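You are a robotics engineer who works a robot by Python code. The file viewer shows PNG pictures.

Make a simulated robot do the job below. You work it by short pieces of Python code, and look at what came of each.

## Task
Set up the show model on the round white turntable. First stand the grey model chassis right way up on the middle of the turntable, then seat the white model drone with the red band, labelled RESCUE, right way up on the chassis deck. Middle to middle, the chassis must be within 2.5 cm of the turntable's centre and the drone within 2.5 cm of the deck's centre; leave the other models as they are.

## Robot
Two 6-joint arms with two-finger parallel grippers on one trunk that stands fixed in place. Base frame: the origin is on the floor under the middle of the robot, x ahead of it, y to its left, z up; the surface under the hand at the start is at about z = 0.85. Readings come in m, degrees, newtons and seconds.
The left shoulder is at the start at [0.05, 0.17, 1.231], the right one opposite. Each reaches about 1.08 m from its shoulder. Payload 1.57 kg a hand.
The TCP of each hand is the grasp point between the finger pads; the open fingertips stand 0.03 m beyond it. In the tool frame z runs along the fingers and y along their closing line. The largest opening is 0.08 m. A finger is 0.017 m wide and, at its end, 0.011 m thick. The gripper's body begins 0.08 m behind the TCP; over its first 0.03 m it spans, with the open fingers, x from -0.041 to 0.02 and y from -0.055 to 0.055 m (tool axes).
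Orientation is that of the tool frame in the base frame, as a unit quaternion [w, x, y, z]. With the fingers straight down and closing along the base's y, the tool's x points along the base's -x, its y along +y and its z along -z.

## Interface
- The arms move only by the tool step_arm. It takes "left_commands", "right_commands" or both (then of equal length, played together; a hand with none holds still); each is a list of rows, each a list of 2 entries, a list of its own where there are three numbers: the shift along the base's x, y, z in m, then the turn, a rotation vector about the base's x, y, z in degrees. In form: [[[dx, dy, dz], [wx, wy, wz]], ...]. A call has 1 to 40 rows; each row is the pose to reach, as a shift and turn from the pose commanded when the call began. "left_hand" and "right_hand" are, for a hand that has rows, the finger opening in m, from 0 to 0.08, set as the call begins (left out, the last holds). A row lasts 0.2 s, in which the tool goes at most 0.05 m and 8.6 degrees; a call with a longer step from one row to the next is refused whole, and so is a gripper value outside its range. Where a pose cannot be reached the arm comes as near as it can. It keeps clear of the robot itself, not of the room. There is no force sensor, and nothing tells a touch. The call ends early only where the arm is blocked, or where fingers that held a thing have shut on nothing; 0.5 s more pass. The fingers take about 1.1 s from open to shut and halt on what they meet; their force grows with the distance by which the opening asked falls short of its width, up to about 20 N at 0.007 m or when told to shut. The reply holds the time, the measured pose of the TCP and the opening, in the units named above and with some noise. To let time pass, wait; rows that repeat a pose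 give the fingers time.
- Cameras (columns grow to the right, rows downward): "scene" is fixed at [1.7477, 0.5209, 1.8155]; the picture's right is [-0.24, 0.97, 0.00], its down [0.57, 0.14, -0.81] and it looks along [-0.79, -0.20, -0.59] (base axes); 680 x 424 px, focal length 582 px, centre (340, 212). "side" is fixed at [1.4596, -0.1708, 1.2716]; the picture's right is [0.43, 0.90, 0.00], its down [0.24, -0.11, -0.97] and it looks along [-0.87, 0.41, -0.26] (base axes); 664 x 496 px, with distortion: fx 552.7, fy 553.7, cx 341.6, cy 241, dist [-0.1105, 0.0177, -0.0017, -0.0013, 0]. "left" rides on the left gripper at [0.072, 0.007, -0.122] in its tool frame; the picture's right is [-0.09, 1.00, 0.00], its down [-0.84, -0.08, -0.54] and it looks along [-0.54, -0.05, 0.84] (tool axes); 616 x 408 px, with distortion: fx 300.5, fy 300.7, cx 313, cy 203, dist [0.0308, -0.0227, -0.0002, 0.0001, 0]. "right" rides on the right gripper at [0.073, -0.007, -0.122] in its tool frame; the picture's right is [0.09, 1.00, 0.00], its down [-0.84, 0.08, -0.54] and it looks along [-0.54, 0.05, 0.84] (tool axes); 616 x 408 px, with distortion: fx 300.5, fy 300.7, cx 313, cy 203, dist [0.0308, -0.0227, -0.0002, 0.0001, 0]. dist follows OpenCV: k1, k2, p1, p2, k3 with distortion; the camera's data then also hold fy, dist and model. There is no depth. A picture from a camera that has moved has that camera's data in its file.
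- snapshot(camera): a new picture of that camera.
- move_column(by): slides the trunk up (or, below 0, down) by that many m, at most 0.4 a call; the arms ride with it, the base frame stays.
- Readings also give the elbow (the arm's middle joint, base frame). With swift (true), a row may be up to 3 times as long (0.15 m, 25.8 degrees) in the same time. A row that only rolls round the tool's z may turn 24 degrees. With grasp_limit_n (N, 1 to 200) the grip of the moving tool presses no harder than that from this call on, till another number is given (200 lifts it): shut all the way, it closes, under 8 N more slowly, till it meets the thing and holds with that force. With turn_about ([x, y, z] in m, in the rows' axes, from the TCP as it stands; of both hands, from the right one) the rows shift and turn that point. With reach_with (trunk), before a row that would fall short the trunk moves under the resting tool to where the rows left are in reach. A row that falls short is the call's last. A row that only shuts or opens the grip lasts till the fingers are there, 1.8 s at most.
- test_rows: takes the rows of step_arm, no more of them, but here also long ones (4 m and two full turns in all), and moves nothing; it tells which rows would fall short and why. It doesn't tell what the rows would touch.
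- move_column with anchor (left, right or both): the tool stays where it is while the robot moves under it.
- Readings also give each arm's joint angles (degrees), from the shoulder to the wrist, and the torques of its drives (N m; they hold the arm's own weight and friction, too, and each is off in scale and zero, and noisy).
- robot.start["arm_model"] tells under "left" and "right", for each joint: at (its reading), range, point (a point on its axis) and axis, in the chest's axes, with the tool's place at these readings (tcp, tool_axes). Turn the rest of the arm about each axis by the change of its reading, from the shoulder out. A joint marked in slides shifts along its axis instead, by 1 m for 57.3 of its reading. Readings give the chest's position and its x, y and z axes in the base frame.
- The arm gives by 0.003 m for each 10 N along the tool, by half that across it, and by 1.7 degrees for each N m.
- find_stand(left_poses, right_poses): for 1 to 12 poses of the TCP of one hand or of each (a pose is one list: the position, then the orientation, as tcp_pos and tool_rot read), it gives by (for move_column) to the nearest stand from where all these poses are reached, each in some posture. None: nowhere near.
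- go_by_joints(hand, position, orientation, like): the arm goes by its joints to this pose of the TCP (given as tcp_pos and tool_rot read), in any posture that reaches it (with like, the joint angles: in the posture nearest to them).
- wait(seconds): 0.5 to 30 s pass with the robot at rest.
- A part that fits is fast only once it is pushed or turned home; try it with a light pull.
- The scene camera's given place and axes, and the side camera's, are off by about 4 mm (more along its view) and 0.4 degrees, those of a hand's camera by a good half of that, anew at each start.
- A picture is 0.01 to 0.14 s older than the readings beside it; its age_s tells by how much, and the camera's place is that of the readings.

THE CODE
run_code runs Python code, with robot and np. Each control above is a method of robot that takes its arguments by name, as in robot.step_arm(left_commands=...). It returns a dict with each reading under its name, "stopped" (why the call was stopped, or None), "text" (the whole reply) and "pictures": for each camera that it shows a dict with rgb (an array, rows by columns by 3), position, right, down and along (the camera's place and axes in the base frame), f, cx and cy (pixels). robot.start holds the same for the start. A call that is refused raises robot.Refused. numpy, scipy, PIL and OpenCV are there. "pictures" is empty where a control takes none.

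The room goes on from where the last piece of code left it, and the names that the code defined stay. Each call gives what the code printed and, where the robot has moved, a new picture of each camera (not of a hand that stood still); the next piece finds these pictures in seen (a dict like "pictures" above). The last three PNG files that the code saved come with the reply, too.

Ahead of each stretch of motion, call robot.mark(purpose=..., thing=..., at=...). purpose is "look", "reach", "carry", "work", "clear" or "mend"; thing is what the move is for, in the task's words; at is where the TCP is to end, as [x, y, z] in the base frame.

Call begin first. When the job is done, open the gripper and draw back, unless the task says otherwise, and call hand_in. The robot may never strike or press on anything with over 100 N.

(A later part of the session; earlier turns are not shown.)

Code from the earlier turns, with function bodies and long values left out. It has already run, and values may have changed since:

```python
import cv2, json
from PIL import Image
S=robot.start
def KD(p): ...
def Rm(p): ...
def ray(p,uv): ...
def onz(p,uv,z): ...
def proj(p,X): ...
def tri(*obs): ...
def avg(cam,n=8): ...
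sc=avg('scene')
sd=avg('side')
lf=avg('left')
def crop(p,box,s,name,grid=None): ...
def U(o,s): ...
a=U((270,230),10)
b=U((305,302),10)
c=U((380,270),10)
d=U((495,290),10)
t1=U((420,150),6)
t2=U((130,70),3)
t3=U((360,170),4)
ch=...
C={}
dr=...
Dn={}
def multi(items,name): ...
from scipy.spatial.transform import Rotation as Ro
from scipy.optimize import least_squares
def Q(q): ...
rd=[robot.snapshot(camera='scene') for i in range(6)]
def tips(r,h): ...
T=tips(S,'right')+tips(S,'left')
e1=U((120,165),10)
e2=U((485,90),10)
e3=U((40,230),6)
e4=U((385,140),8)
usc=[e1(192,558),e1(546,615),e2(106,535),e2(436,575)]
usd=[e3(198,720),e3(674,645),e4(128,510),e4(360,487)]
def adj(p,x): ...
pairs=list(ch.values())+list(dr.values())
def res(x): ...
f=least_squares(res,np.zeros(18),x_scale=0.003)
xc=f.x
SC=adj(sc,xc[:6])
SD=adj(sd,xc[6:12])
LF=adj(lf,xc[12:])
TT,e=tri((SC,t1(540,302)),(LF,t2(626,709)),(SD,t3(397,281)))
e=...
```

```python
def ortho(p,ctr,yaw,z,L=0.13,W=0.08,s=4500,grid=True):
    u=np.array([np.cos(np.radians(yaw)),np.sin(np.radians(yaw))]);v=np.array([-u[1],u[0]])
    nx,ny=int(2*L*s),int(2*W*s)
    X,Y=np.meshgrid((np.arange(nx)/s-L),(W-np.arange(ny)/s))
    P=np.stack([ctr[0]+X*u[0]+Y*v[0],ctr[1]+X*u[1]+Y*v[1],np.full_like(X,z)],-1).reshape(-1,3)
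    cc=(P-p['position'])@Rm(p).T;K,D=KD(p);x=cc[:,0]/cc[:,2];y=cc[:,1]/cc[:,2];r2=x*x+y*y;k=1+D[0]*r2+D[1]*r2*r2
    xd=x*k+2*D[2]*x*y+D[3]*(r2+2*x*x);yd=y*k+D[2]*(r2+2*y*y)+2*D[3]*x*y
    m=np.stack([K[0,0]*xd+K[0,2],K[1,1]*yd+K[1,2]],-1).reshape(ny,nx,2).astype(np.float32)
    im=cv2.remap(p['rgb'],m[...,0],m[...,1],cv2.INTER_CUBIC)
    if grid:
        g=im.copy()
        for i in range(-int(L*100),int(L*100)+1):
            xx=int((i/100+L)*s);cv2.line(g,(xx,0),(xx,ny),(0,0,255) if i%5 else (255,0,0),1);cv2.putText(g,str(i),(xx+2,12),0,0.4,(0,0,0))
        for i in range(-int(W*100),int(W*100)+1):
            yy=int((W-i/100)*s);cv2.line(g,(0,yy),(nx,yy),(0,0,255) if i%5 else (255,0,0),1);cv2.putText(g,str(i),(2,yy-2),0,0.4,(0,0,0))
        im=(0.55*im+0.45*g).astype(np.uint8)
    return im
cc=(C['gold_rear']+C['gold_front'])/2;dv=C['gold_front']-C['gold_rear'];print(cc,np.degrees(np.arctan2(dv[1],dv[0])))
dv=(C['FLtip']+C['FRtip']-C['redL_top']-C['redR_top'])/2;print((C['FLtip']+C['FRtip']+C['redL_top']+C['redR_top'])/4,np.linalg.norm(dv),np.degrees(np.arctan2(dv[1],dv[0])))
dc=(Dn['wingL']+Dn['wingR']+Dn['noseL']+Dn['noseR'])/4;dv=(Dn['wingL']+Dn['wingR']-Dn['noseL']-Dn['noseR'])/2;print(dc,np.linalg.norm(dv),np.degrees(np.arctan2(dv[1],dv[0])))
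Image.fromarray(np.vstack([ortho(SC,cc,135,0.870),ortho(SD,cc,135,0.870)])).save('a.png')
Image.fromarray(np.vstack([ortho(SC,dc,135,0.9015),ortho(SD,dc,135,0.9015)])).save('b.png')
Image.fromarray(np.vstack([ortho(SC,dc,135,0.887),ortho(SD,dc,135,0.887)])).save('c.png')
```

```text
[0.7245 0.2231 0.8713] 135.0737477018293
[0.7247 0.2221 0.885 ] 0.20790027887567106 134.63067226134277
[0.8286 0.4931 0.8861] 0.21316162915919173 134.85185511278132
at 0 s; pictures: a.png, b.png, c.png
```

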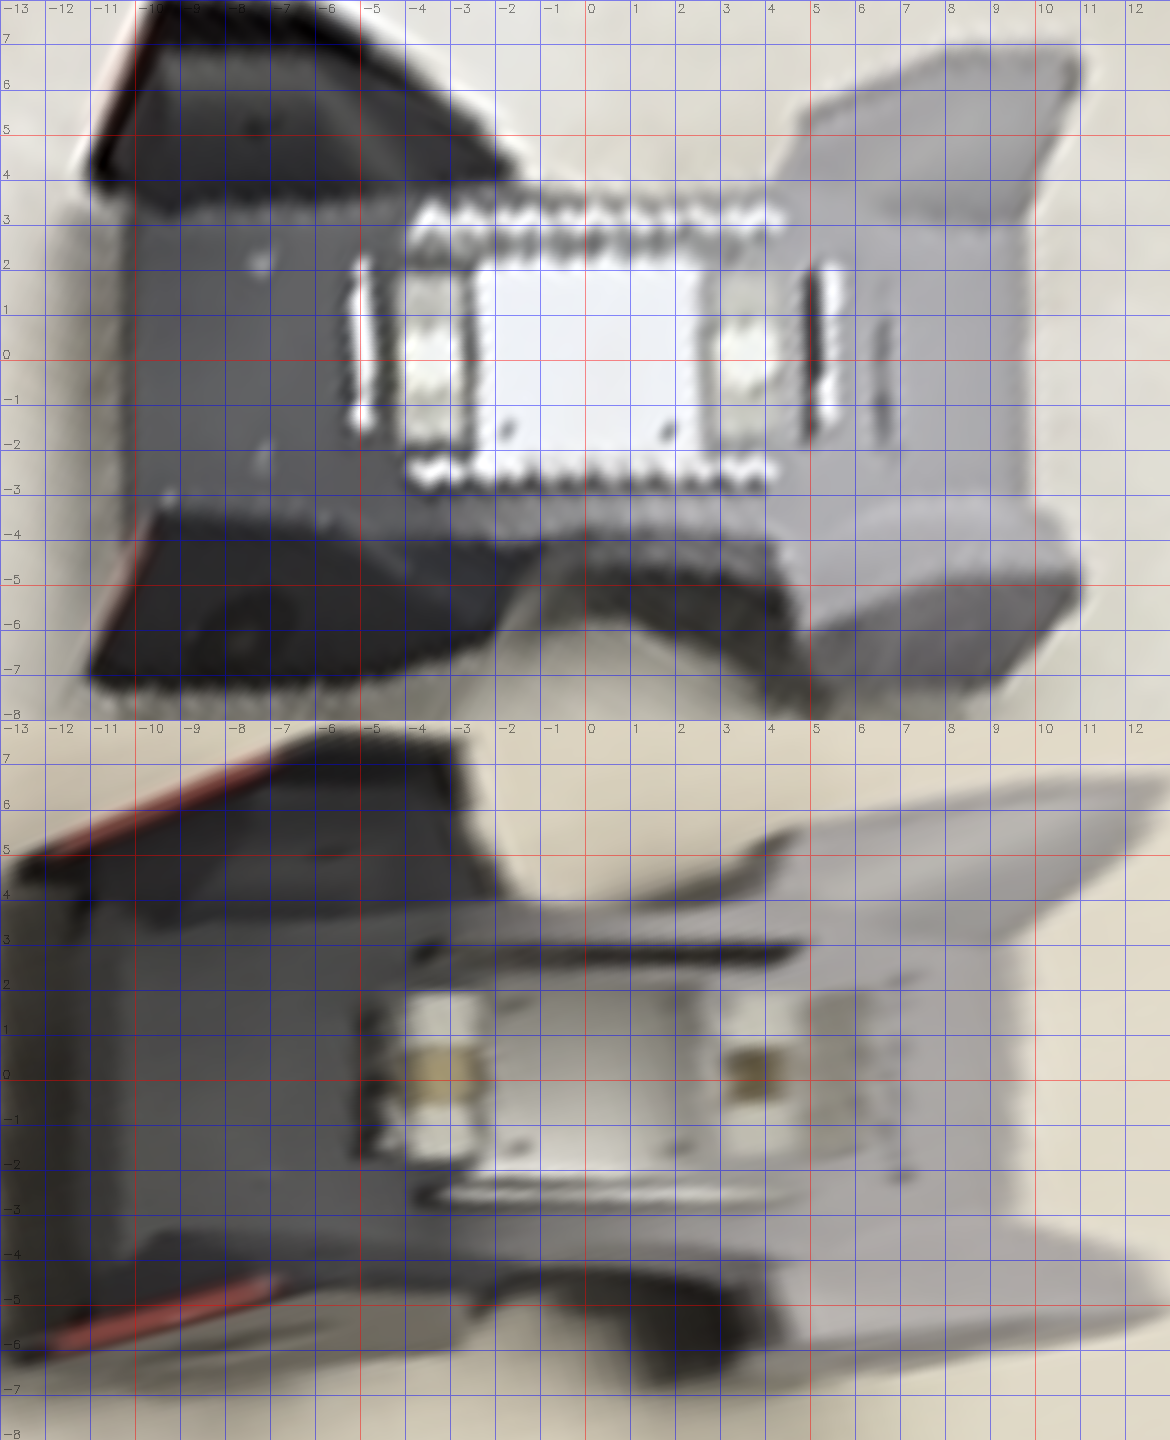

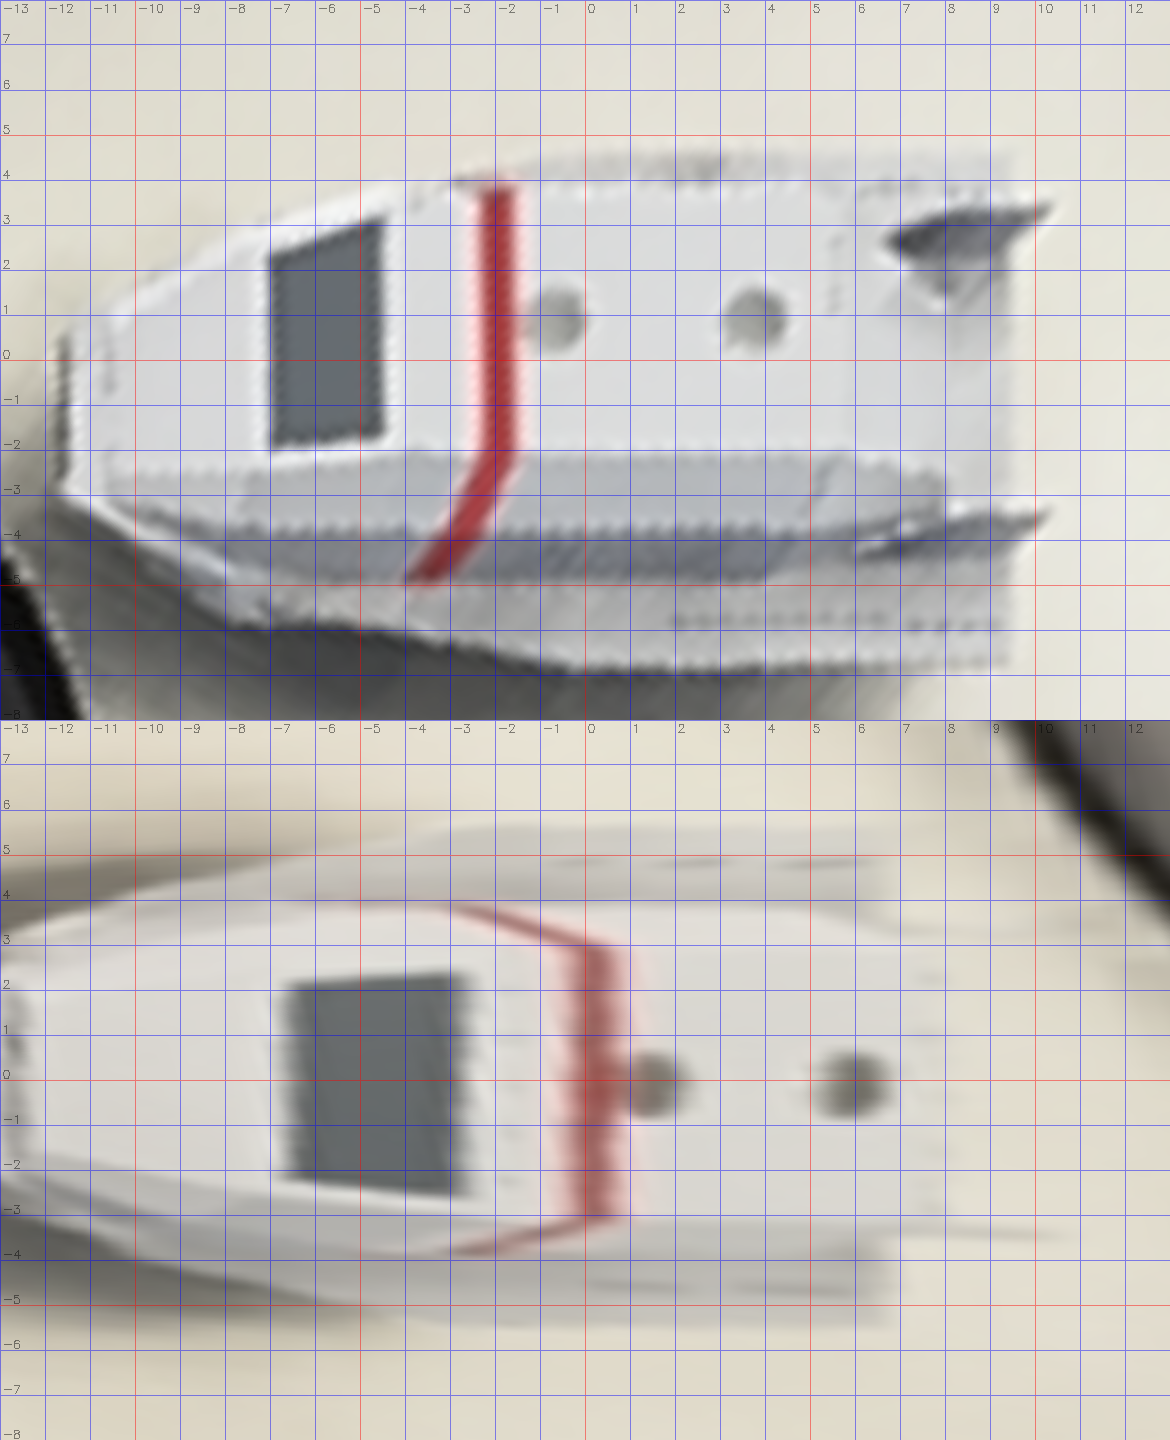

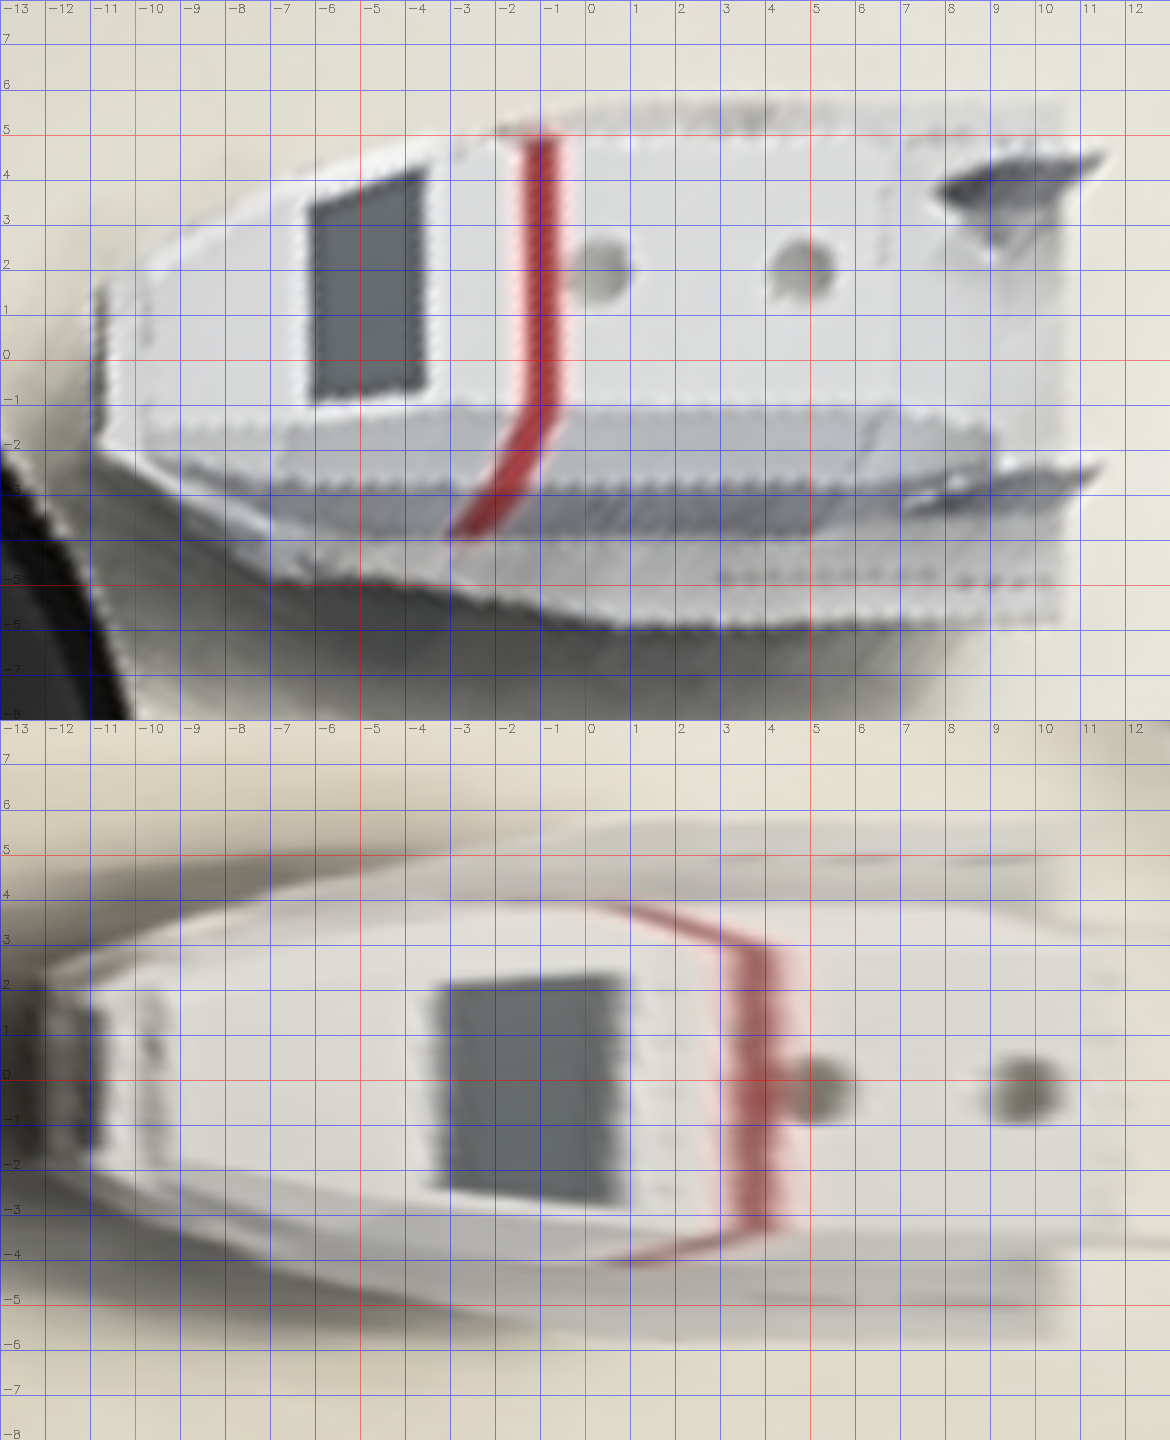

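```python
R0=Q(S['left_tool_rot']);P0=np.array(S['left_tcp_pos'])
for uv in [(318,277),(337,355),(783,237),(779,318)]:
    X=onz(lf,t2(*uv),P0[2]-0.03);print(R0.inv().apply(X-P0))
for rows in ([[[0,0,-0.02],[0,0,0]]],[[[0,0,-0.05],[0,0,0]]],[[[0,0,-0.12],[0,0,0]]],[[[0,0,0.1],[0,0,0]]],[[[0.51,-0.405,0],[0,0,-45]],[[0.51,-0.405,-0.12],[0,0,-45]]],[[[0.51,-0.405,0],[0,0,135]]],[[[0.62,-0.14,0],[0,0,-45]]]):
    print(rows, robot.test_rows(left_commands=rows)['text'])
print(robot.find_stand(left_poses=[[0.72,0.23,0.885,0,0,1,0]])['text'])
```

```text
[ 0.0062 -0.0431  0.03  ]
[-0.0104 -0.0433  0.03  ]
[0.0063 0.042  0.03  ]
[-0.0101  0.042   0.03  ]
[[[0, 0, -0.02], [0, 0, 0]]] left hand would fall short: row 1 (row 1: the arm can't take that pose from this posture; short by 0.02 m and 0.0 degrees; no clear posture reaches the last pose from here; with reach_with the robot looks for a place from which the rows are in reach)
[[[0, 0, -0.05], [0, 0, 0]]] left hand would fall short: row 1 (row 1: the arm can't take that pose from this posture; short by 0.049 m and 0.0 degrees; the last pose is in reach with the trunk moved by -0.05 m; with reach_with the robot looks for a place from which the rows are in reach)
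[[[0, 0, -0.12], [0, 0, 0]]] left hand would fall short: row 1 (row 1: the arm can't take that pose from this posture; short by 0.119 m and 0.0 degrees; no clear posture reaches the last pose from here; with reach_with the robot looks for a place from which the rows are in reach)
[[[0, 0, 0.1], [0, 0, 0]]] left hand would fall short: row 1 (row 1: the arm can't take that pose from this posture; short by 0.101 m and 0.0 degrees; the last pose is in reach with the trunk moved by 0.1 m; with reach_with the robot looks for a place from which the rows are in reach)
[[[0.51, -0.405, 0], [0, 0, -45]], [[0.51, -0.405, -0.12], [0, 0, -45]]] left hand would fall short: row 1, 2 (row 1: the arm can't take that pose from this posture; short by 0.012 m and 1.0 degrees; no clear posture reaches the last pose from here; with reach_with the robot looks for a place from which the rows are in reach)
[[[0.51, -0.405, 0], [0, 0, 135]]] left hand would fall short: row 1 (row 1: the arm can't take that pose from this posture; short by 0.092 m and 19.0 degrees; another posture of the arm reaches the last pose; with reach_with the robot looks for a place from which the rows are in reach)
[[[0.62, -0.14, 0], [0, 0, -45]]] every row is in reach
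by: None
at 0 s; pictures: scene, side
```

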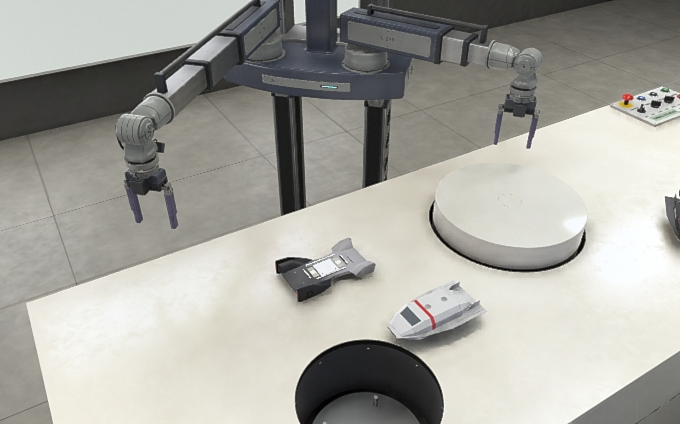

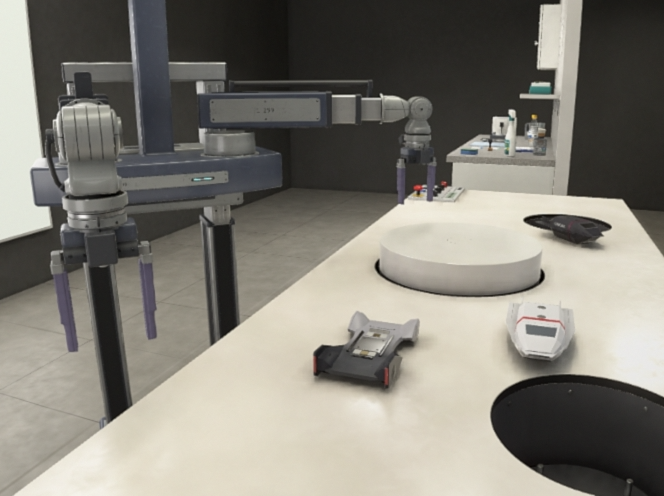

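```python
for rows in ([[[0.51,-0.405,0],[0,0,0]]],[[[0.51,-0.405,0],[0,0,-45]]],[[[0.51*k/20,-0.405*k/20,0],[0,0,-45*k/20]] for k in range(1,21)],[[[0.51,-0.35,0],[0,0,-45]]],[[[0.51,-0.465,0],[0,0,-45]]],[[[0.192,0.0075,0],[0,0,-45]]]):
    print(rows[-1], robot.test_rows(left_commands=rows)['text'])
for rows in ([[[-0.075,0.4,0],[0,0,-45]]],[[[-0.075,0.4,0],[0,0,135]]]):
    print(rows[-1], robot.test_rows(right_commands=rows)['text'])
for z in (0.86,0.885,0.91,1.01): print(z,robot.find_stand(left_poses=[[0.72,0.23,z,0,0,1,0]])['text'])
```

```text
[[0.51, -0.405, 0], [0, 0, 0]] left hand would fall short: row 1 (row 1: the arm can't take that pose from this posture; short by 0.012 m and 0.0 degrees; another posture of the arm reaches the last pose; with reach_with the robot looks for a place from which the rows are in reach)
[[0.51, -0.405, 0], [0, 0, -45]] left hand would fall short: row 1 (row 1: the arm can't take that pose from this posture; short by 0.012 m and 1.0 degrees; another posture of the arm reaches the last pose; with reach_with the robot looks for a place from which the rows are in reach)
[[0.51, -0.4050000000000001, 0], [0, 0, -45.0]] left hand would fall short: row 16, 17, 18, 19 (row 16: the arm can't take that pose from this posture; short by 0.021 m and 1.0 degrees; another posture of the arm reaches the last pose; with reach_with the robot looks for a place from which the rows are in reach)
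[[0.51, -0.35, 0], [0, 0, -45]] every row is in reach
[[0.51, -0.465, 0], [0, 0, -45]] left hand would fall short: row 1 (row 1: the arm can't take that pose from this posture; short by 0.013 m and 1.0 degrees; another posture of the arm reaches the last pose; with reach_with the robot looks for a place from which the rows are in reach)
[[0.192, 0.0075, 0], [0, 0, -45]] every row is in reach
[[-0.075, 0.4, 0], [0, 0, -45]] every row is in reach
[[-0.075, 0.4, 0], [0, 0, 135]] right hand would fall short: row 1 (row 1: the arm can't take that pose from this posture; short by 0.009 m and 3.0 degrees; another posture of the arm reaches the last pose; with reach_with the robot looks for a place from which the rows are in reach)
0.86 by: None
0.885 by: None
0.91 by: -0.1
1.01 by: 0.0
at 0 s; pictures: scene, side
```

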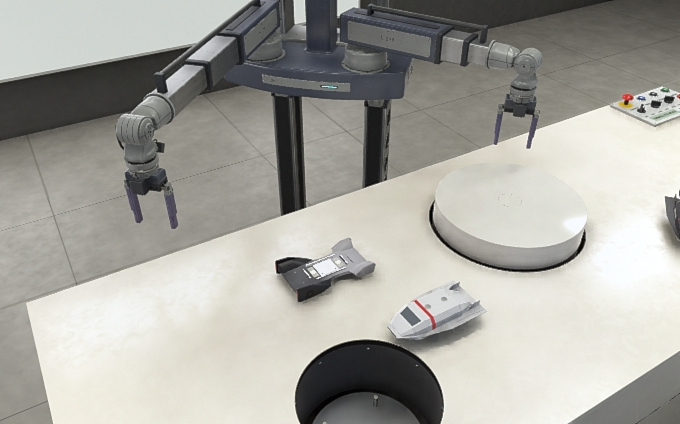

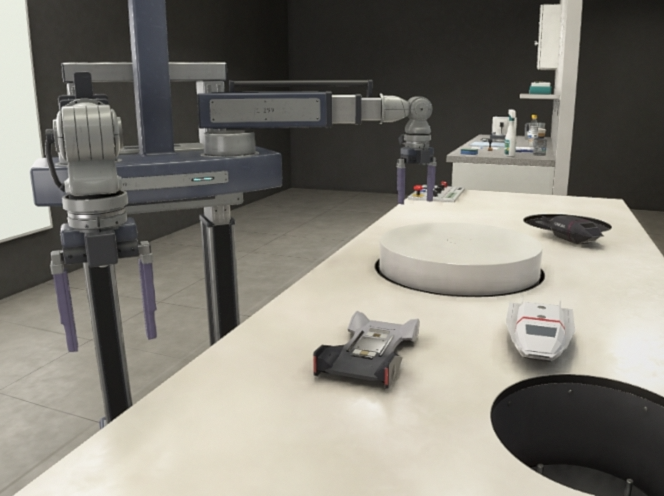

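```python
SH=np.array([0.0502,0.170])
def arc(p0,p1,dyaw,n):
    p0=np.array(p0[:2]);p1=np.array(p1[:2]);a0=p0-SH;a1=p1-SH
    r0,r1=np.linalg.norm(a0),np.linalg.norm(a1);t0,t1_=np.arctan2(a0[1],a0[0]),np.arctan2(a1[1],a1[0]);rows=[]
    for k in range(1,n+1):
        s=k/n;s=0.35*s+0.65*(3*s*s-2*s**3)
        r=r0+(r1-r0)*s;t=t0+(t1_-t0)*s;p=SH+r*np.array([np.cos(t),np.sin(t)])-p0
        rows.append([[float(p[0]),float(p[1]),0.],[0.,0.,float(dyaw*s)]])
    return rows
u135=np.array([-1,1,0])/2**.5;v135=np.array([-1,-1,0])/2**.5
G=cc+0.010*u135
print(G,robot.test_rows(left_commands=arc(P0,G,-45,22))['text'])
print('LED',tri((SC,(328,87)),(SD,(203,180))))
print('edge',onz(SC,(27,302),.85),onz(SC,(300,210),.85),onz(SD,(100,430),.85),onz(SD,(300,275),.85))
# dark ring / well rims
def edgepts(p,c0,R,z,angs,dr=0.02):
    g=cv2.cvtColor(p['rgb'],cv2.COLOR_RGB2GRAY).astype(np.float32);out=[]
    for t in np.radians(angs):
        rs=np.linspace(R+dr,R-dr,200);X=np.stack([c0[0]+rs*np.cos(t),c0[1]+rs*np.sin(t),np.full(200,z)],1);uv=proj(p,X).astype(np.float32)
        if (uv<2).any() or (uv[:,0]>g.shape[1]-3).any() or (uv[:,1]>g.shape[0]-3).any():continue
        v=cv2.remap(g,uv[None,:,0],uv[None,:,1],cv2.INTER_LINEAR)[0]
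        if v.min()>50 or v[0]<130:continue
        i=np.argmax(v<(v[0]*0.9+v.min())/2);out.append(uv[i])
    return out
def fitc(obs,x0):
    def r(x): return [np.linalg.norm(onz(p,uv,x[2])[:2]-x[:2])-x[3] for p,uv in obs]
    f=least_squares(r,x0,loss='soft_l1',f_scale=0.001);return f.x,np.std(f.fun),len(obs)
print(onz(SC,(520,272),.85)-TT,onz(SC,(370,340),.85),onz(SC,(295,400),.85),onz(SC,(443,400),.85))
obs=[(p,uv) for p in(SC,SD,LF) for uv in edgepts(p,TT,0.208,.85,range(0,360,5),0.025)]
print(fitc(obs,[TT[0],TT[1],.85,.208]))
```

```text
[0.7175 0.2301 0.8713] left hand would fall short: row 14, 16, 17, 18, 19 (row 14: the arm can't take that pose from this posture; short by 0.011 m and 1.0 degrees; another posture of the arm reaches the last pose; with reach_with the robot looks for a place from which the rows are in reach)
LED (array([0.155 , 0.0787, 1.0731]), [0.0015, 0.0015])
edge [ 0.9902 -0.4176  0.85  ] [0.4894 0.0846 0.85  ] [ 0.7678 -0.1999  0.85  ] [0.2875 0.2675 0.85  ]
[ 0.2056  0.0409 -0.0692] [0.9068 0.3733 0.85  ] [1.0912 0.2635 0.85  ] [1.0203 0.5418 0.85  ]
(array([0.3959, 0.6452, 0.8485, 0.2084]), np.float64(0.0009679117333346825), 92)
at 0 s; pictures: scene, side
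```

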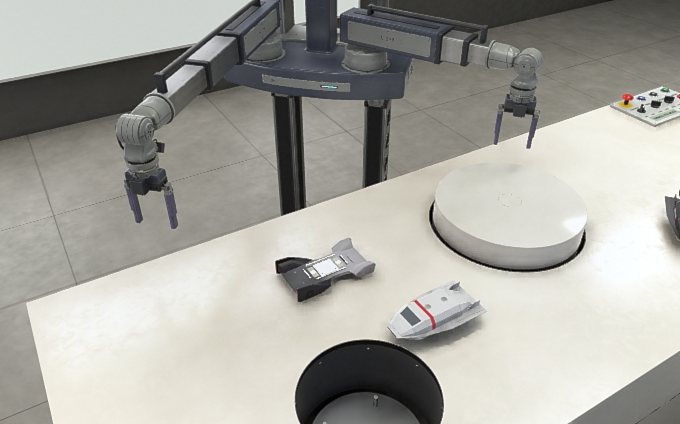

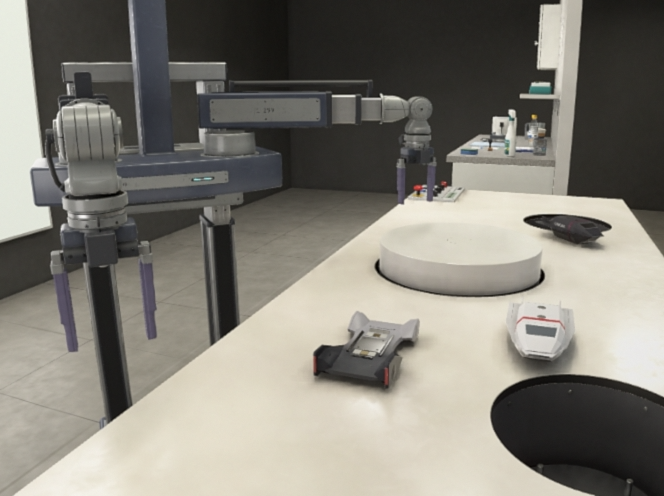

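```python
def pol(r,t): return SH+r*np.array([np.cos(np.radians(t)),np.sin(np.radians(t))])
def row(p,yaw=0,p0=P0): return [[float(p[0]-p0[0]),float(p[1]-p0[1]),0.],[0,0,float(yaw)]]
for n in (16,30,40): print(n,robot.test_rows(left_commands=arc(P0,G,-45,n))['text'][:170])
for r in (0.49,0.55,0.6,0.67,0.75,0.84):
    rows=[row(pol(r,t)) for t in np.arange(71,-2,-3)]
    print(r,robot.test_rows(left_commands=rows)['text'][:170])
rows=[row(pol(r,71.6)) for r in np.arange(0.5,0.89,0.01)]
print(robot.test_rows(left_commands=rows)['text'][:170])
```

```text
16 left hand would fall short: row 11, 12, 14 (row 11: the arm can't take that pose from this posture; short by 0.047 m and 3.0 degrees; another posture of the arm reaches t
30 left hand would fall short: row 16, 17, 18, 25, 26 (row 16: the arm can't take that pose from this posture; short by 0.02 m and 1.0 degrees; another posture of the arm re
40 left hand would fall short: row 25, 26 (row 25: the arm can't take that pose from this posture; short by 0.012 m and 1.0 degrees; another posture of the arm reaches the l
0.49 left hand would fall short: row 16, 25 (row 16: the arm can't take that pose from this posture; short by 0.009 m and 0.0 degrees; another posture of the arm reaches the l
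0.55 left hand would fall short: row 15, 16, 17, 24, 25 (row 15: the arm can't take that pose from this posture; short by 0.019 m and 0.0 degrees; another posture of the arm r
0.6 left hand would fall short: row 14, 15, 16, 23, 24, 25 (row 14: the arm can't take that pose from this posture; short by 0.02 m and 0.0 degrees; another posture of the ar
0.67 left hand would fall short: row 13, 14, 15, 16, 18, 22, 23, 24 (row 13: the arm can't take that pose from this posture; short by 0.023 m and 0.0 degrees; another posture 
0.75 left hand would fall short: row 11, 12, 13, 14, 16, 20, 21, 22, 25 (row 11: the arm can't take that pose from this posture; short by 0.029 m and 0.0 degrees; another post
0.84 left hand would fall short: row 8, 10, 11, 12, 13, 15, 19, 20, 21, 24 (row 8: the arm is stretched; short by 0.012 m and 0.0 degrees; another posture of the arm reaches t
left hand would fall short: row 39 (row 39: joint 2, 3 at its end (1 is at the shoulder); short by 0.007 m and 0.0 degrees; no clear posture reaches the last pose from he
at 0 s; pictures: scene, side
```

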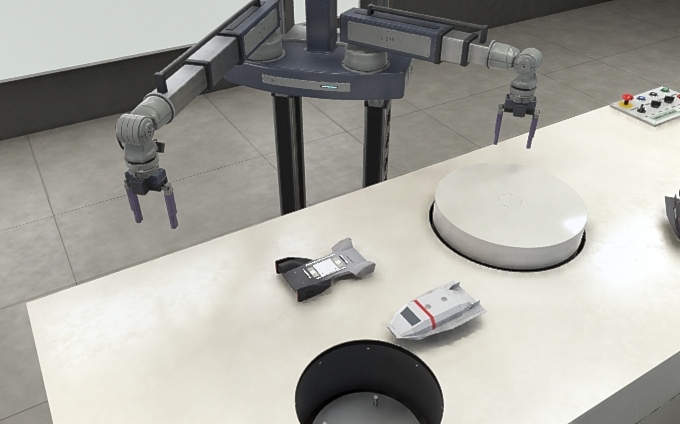

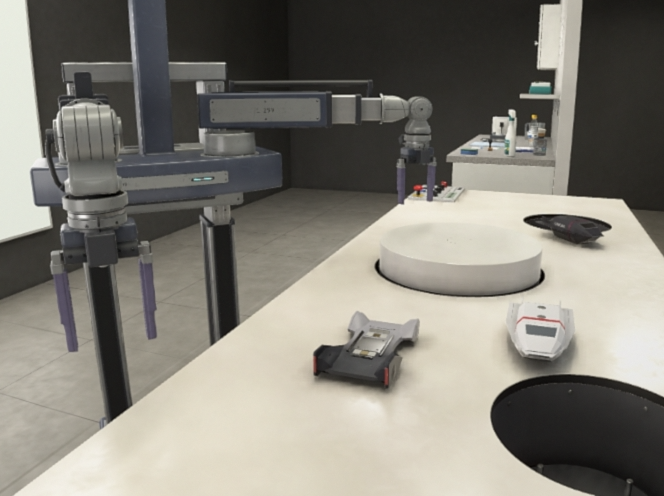

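```python
def quat(yaw):
    q=(Ro.from_euler('z',yaw,degrees=True)*Q([0,0,1,0])).as_quat();return [float(q[3]),float(q[0]),float(q[1]),float(q[2])]
def like(p,yaw):
    a_=np.array(p[:2])-SH;t=np.degrees(np.arctan2(a_[1],a_[0]));e=(np.linalg.norm(a_)-0.4)*57.3/2
    return [float(t),0.,float(e),float(e),0.,-90.,float(yaw-t)]
def show(r):
    print({k:r[k] for k in ('stopped','time','left_tcp_pos','left_tool_rot','left_opening','left_joint angles','left_joint torques','right_tcp_pos','chest position') if k in r})
robot.mark(purpose='reach',thing='grey model chassis',at=[float(G[0]),float(G[1]),0.886])
r=robot.go_by_joints(hand='left',position=[float(G[0]),float(G[1]),1.0103],orientation=quat(-45),like=like(G,-45));show(r)
L1=avg('left',4);r1=r
crop(L1,(0,0,616,408),2,'a.png')
Image.fromarray(ortho(L1,cc,135,0.870)).save('b.png')
```

```text
{'stopped': None, 'time': 4.2, 'left_tcp_pos': [0.7178, 0.2304, 1.009], 'left_tool_rot': [-0.002, 0.381, 0.925, 0.0], 'left_opening': 0.0801, 'left_joint angles': [5.1, 0.0, 8.2, 7.3, -0.2, -90.2, -49.8], 'left_joint torques': [0.34, 0.01, 0.29, 0.13, -0.01, 0.02, -0.02], 'right_tcp_pos': [0.7934, -0.17, 1.0093], 'chest position': [0.0015, 0.0001, 1.2298]}
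at 4 s; pictures: scene, left, side, a.png, b.png
```

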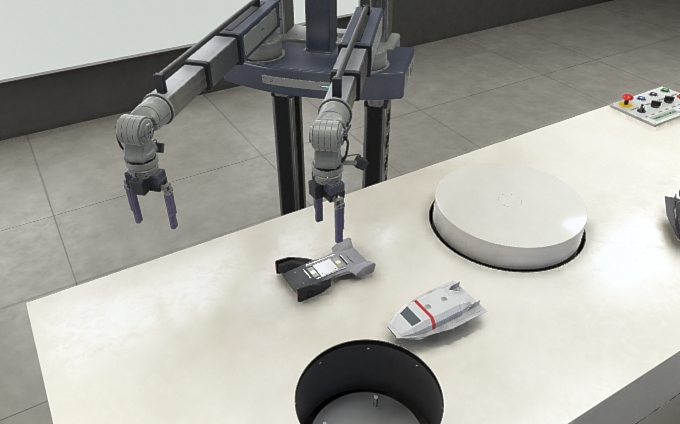

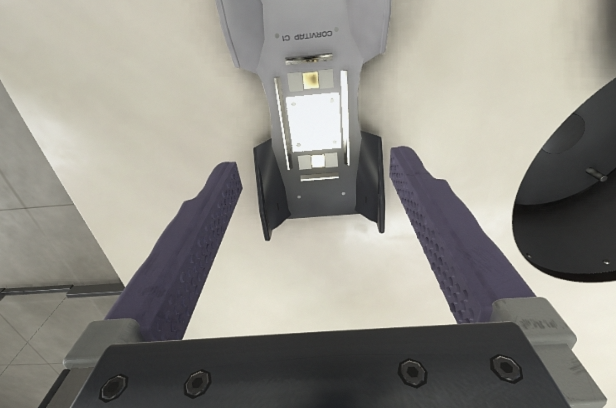

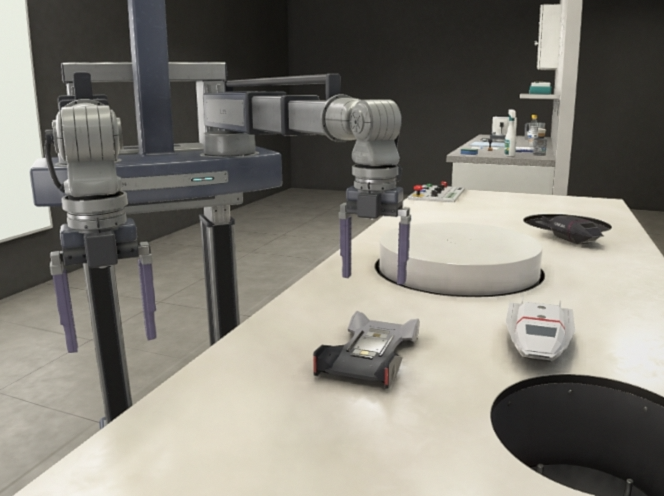

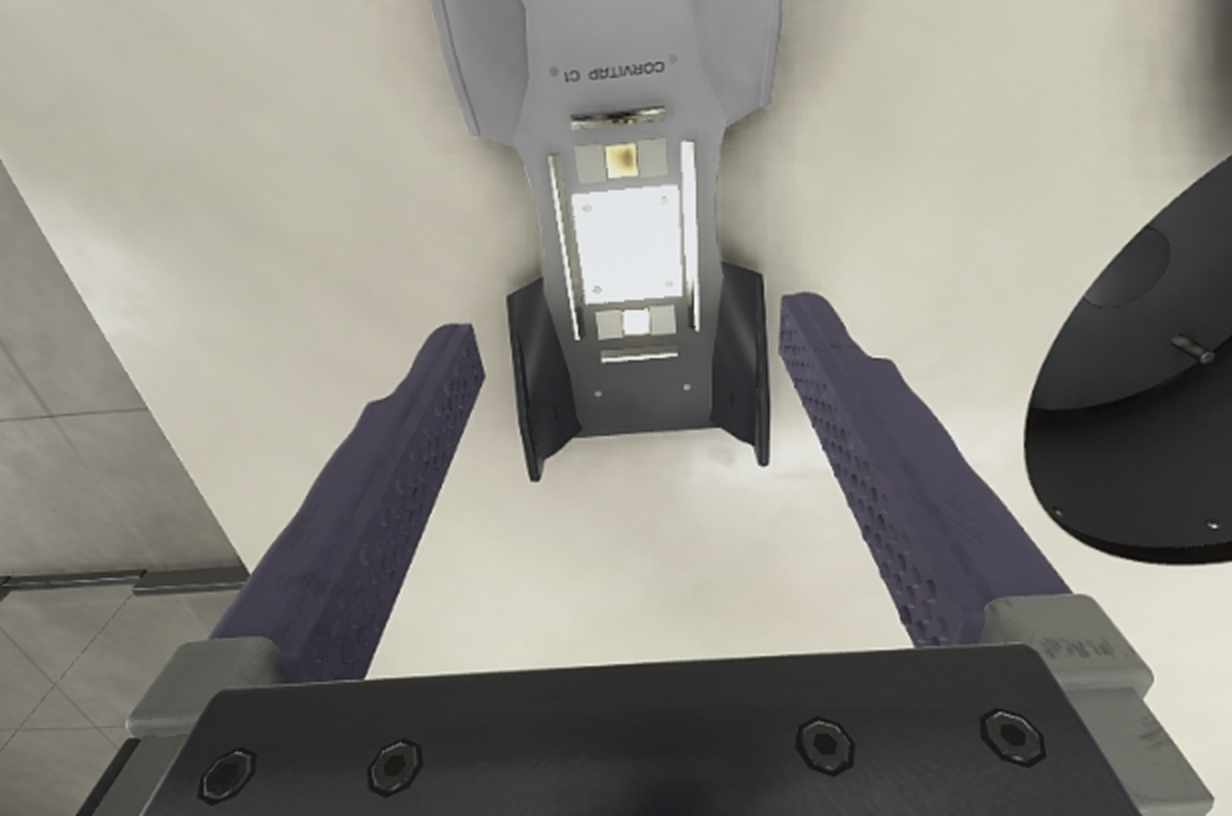

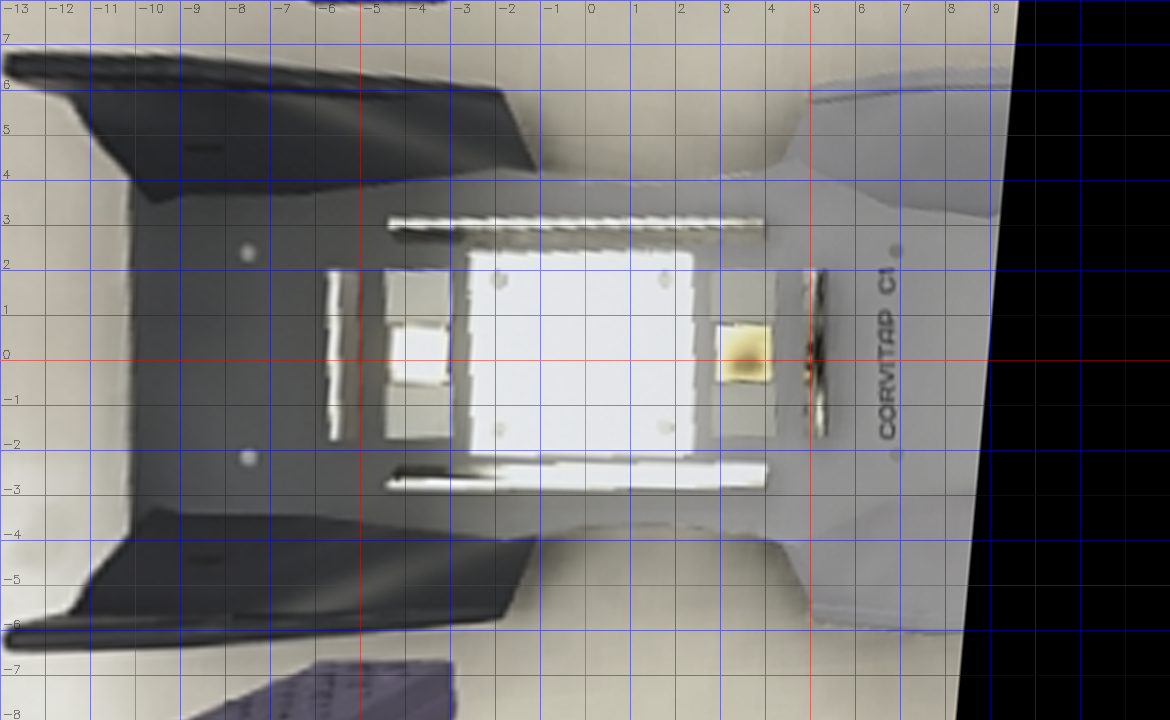

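```python
r=robot.move_column(by=-0.099);show(r)
L2=avg('left',4);r2=r;sd2=adj(avg('side',4),xc[6:12])
crop(L2,(150,40,480,260),4,'a.png')
Image.fromarray(np.vstack([ortho(L2,cc,135,0.870,L=0.07,W=0.06,s=7000),ortho(L2,cc,135,r['left_tcp_pos'][2]-0.03,L=0.07,W=0.06,s=7000)])).save('b.png')
crop(sd2,(305,290,429,397),8,'c.png')
```

```text
{'stopped': 'the arm was blocked; the commanded pose is now the measured one', 'time': 6.1, 'left_tcp_pos': [0.7167, 0.2297, 0.912], 'left_tool_rot': [-0.002, 0.382, 0.924, 0.004], 'left_opening': 0.08, 'left_joint angles': [5.0, 0.0, 8.2, 7.3, -0.4, -90.0, -49.8], 'left_joint torques': [-0.08, 0.0, -0.1, -0.15, -0.03, -0.05, 0.06], 'right_tcp_pos': [0.7932, -0.1703, 0.9128], 'chest position': [0.0003, -0.0006, 1.1329]}
at 6 s; pictures: scene, right, left, side, a.png, b.png, c.png
```

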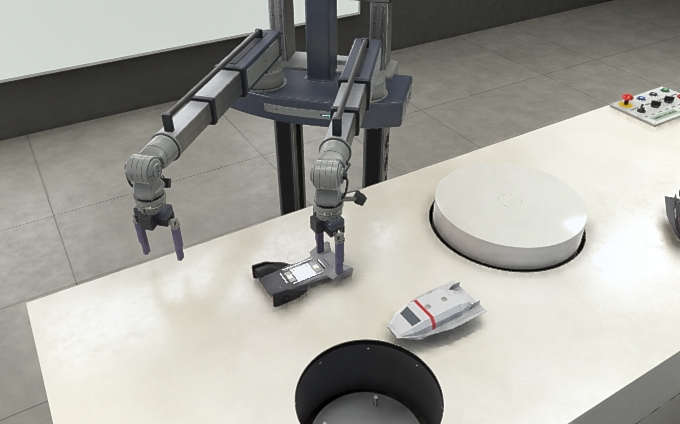

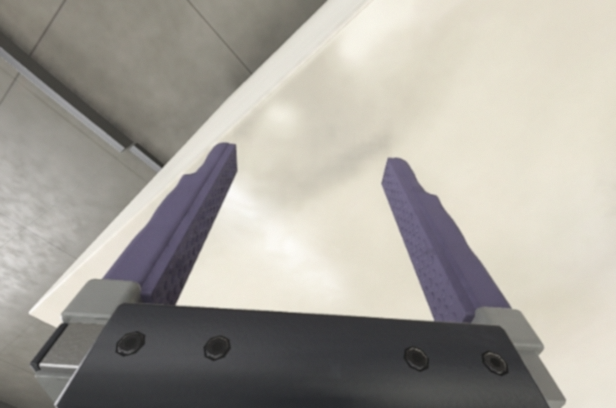

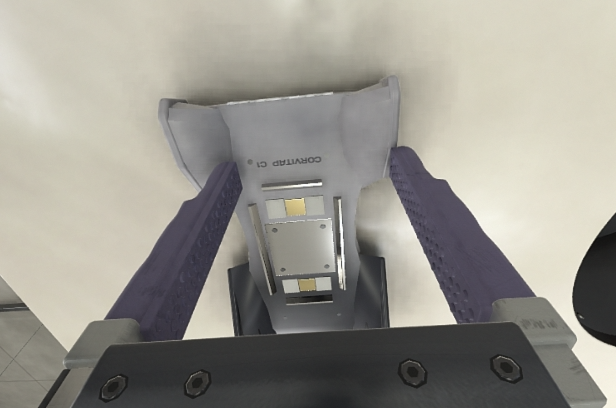

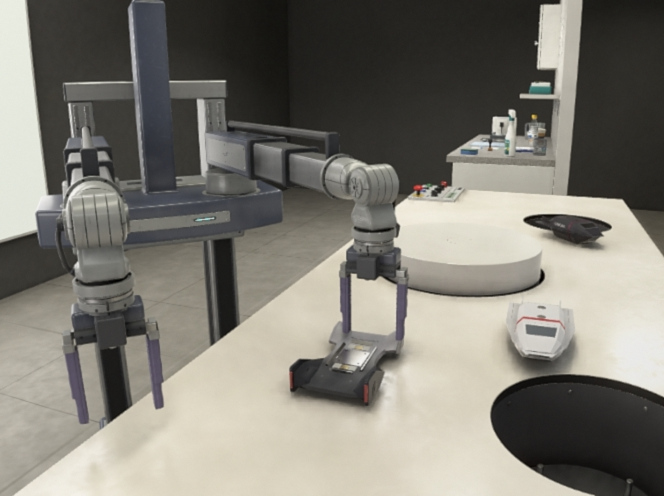

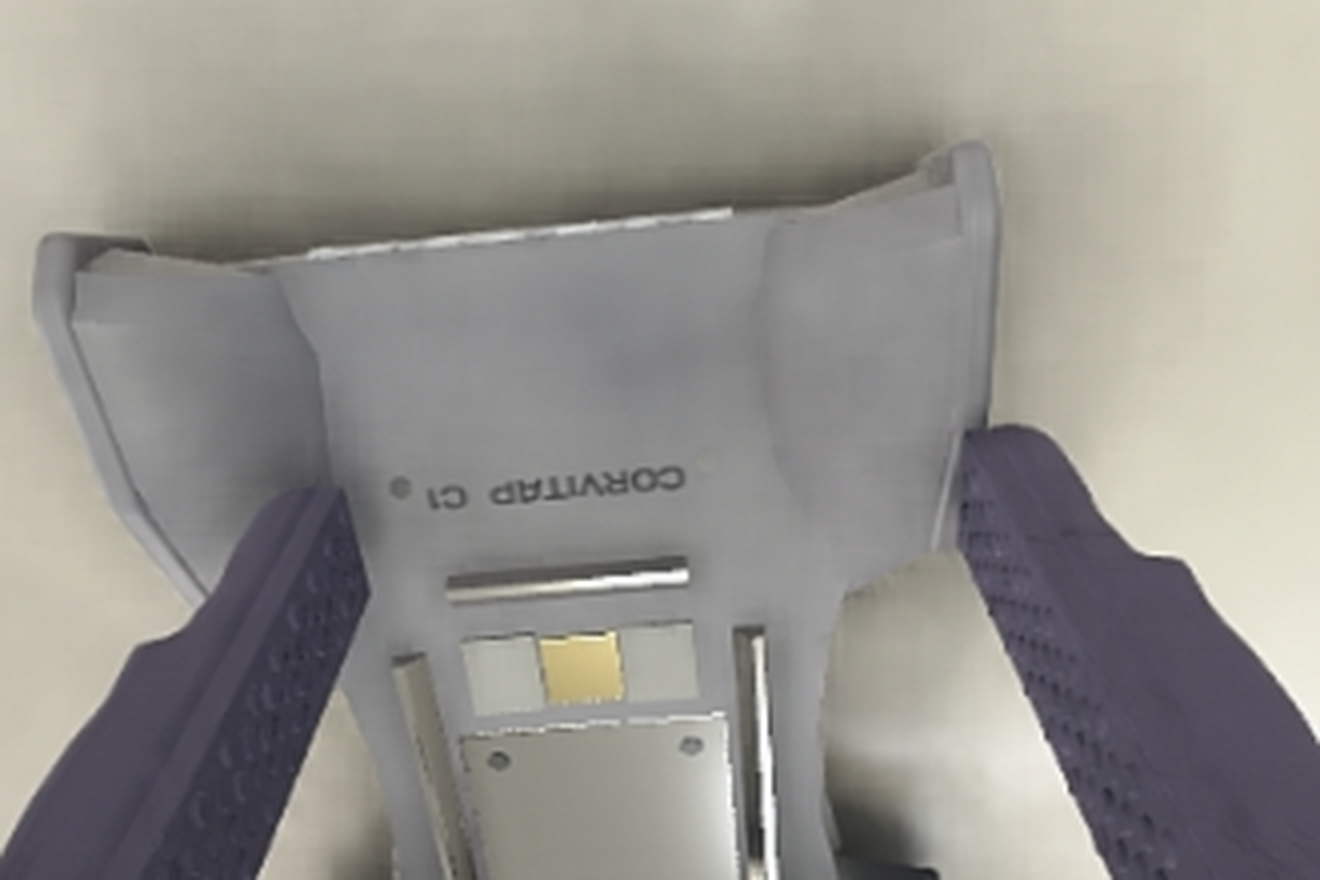

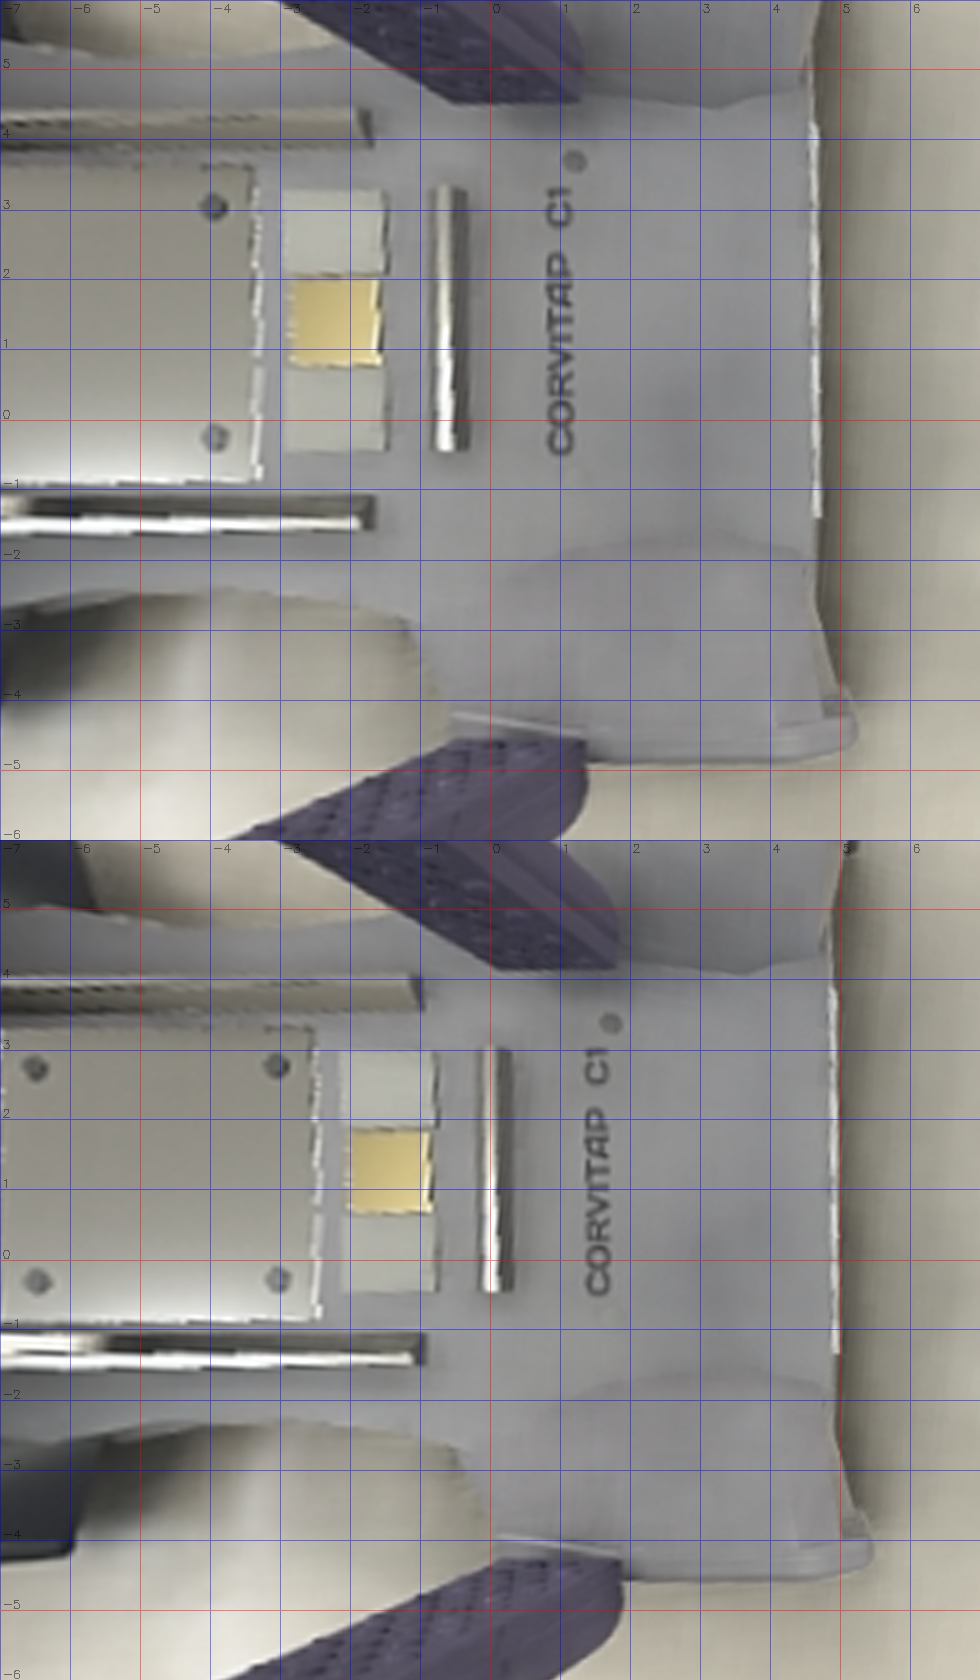

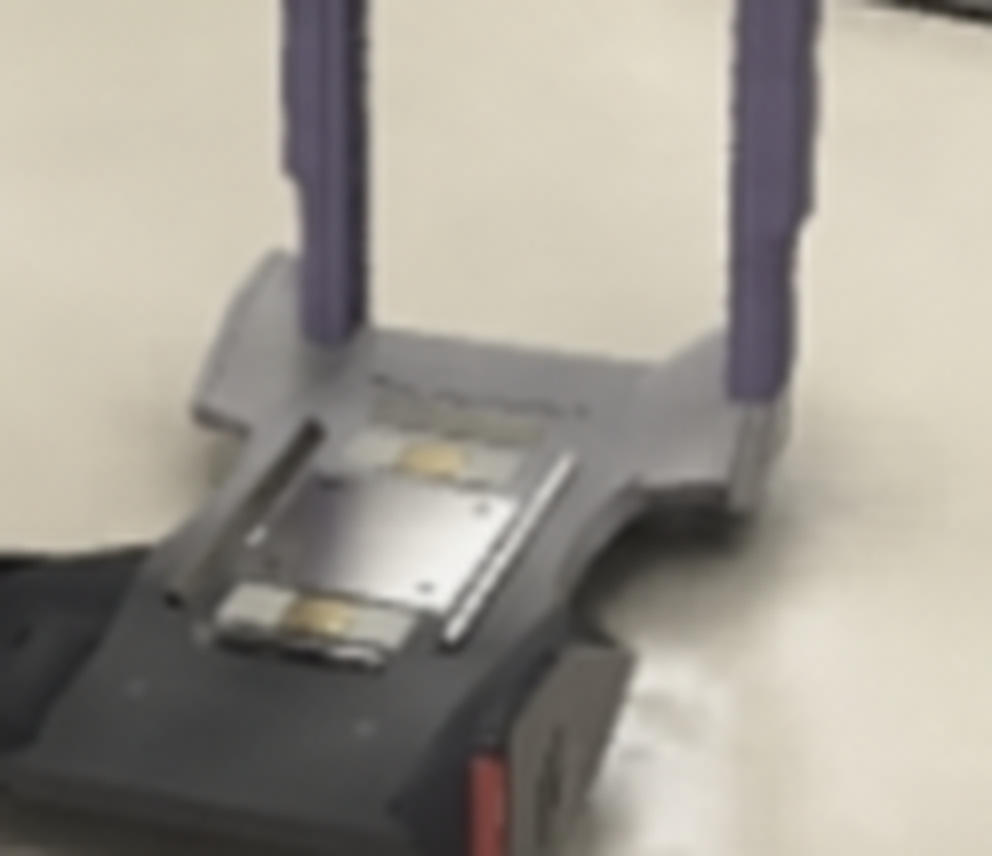

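```python
robot.mark(purpose='mend',thing='grey model chassis',at=[0.7167,0.2297,0.926])
r=robot.move_column(by=0.014);show(r)
L3=avg('left',4);r3=r
cc2=cc-0.058*u135+0.012*v135
Image.fromarray(np.vstack([ortho(L2,cc2,135,0.870),ortho(L3,cc2,135,0.870)])).save('b.png')
```

```text
{'stopped': None, 'time': 7.0, 'left_tcp_pos': [0.7179, 0.2309, 0.9262], 'left_tool_rot': [-0.002, 0.38, 0.925, 0.0], 'left_opening': 0.0801, 'left_joint angles': [5.1, 0.0, 8.2, 7.3, -0.2, -90.2, -49.8], 'left_joint torques': [0.39, 0.0, 0.18, 0.06, 0.04, -0.07, -0.01], 'right_tcp_pos': [0.7937, -0.1701, 0.9268], 'chest position': [0.0008, 0.0005, 1.1478]}
at 7 s; pictures: scene, right, left, side, b.png
```

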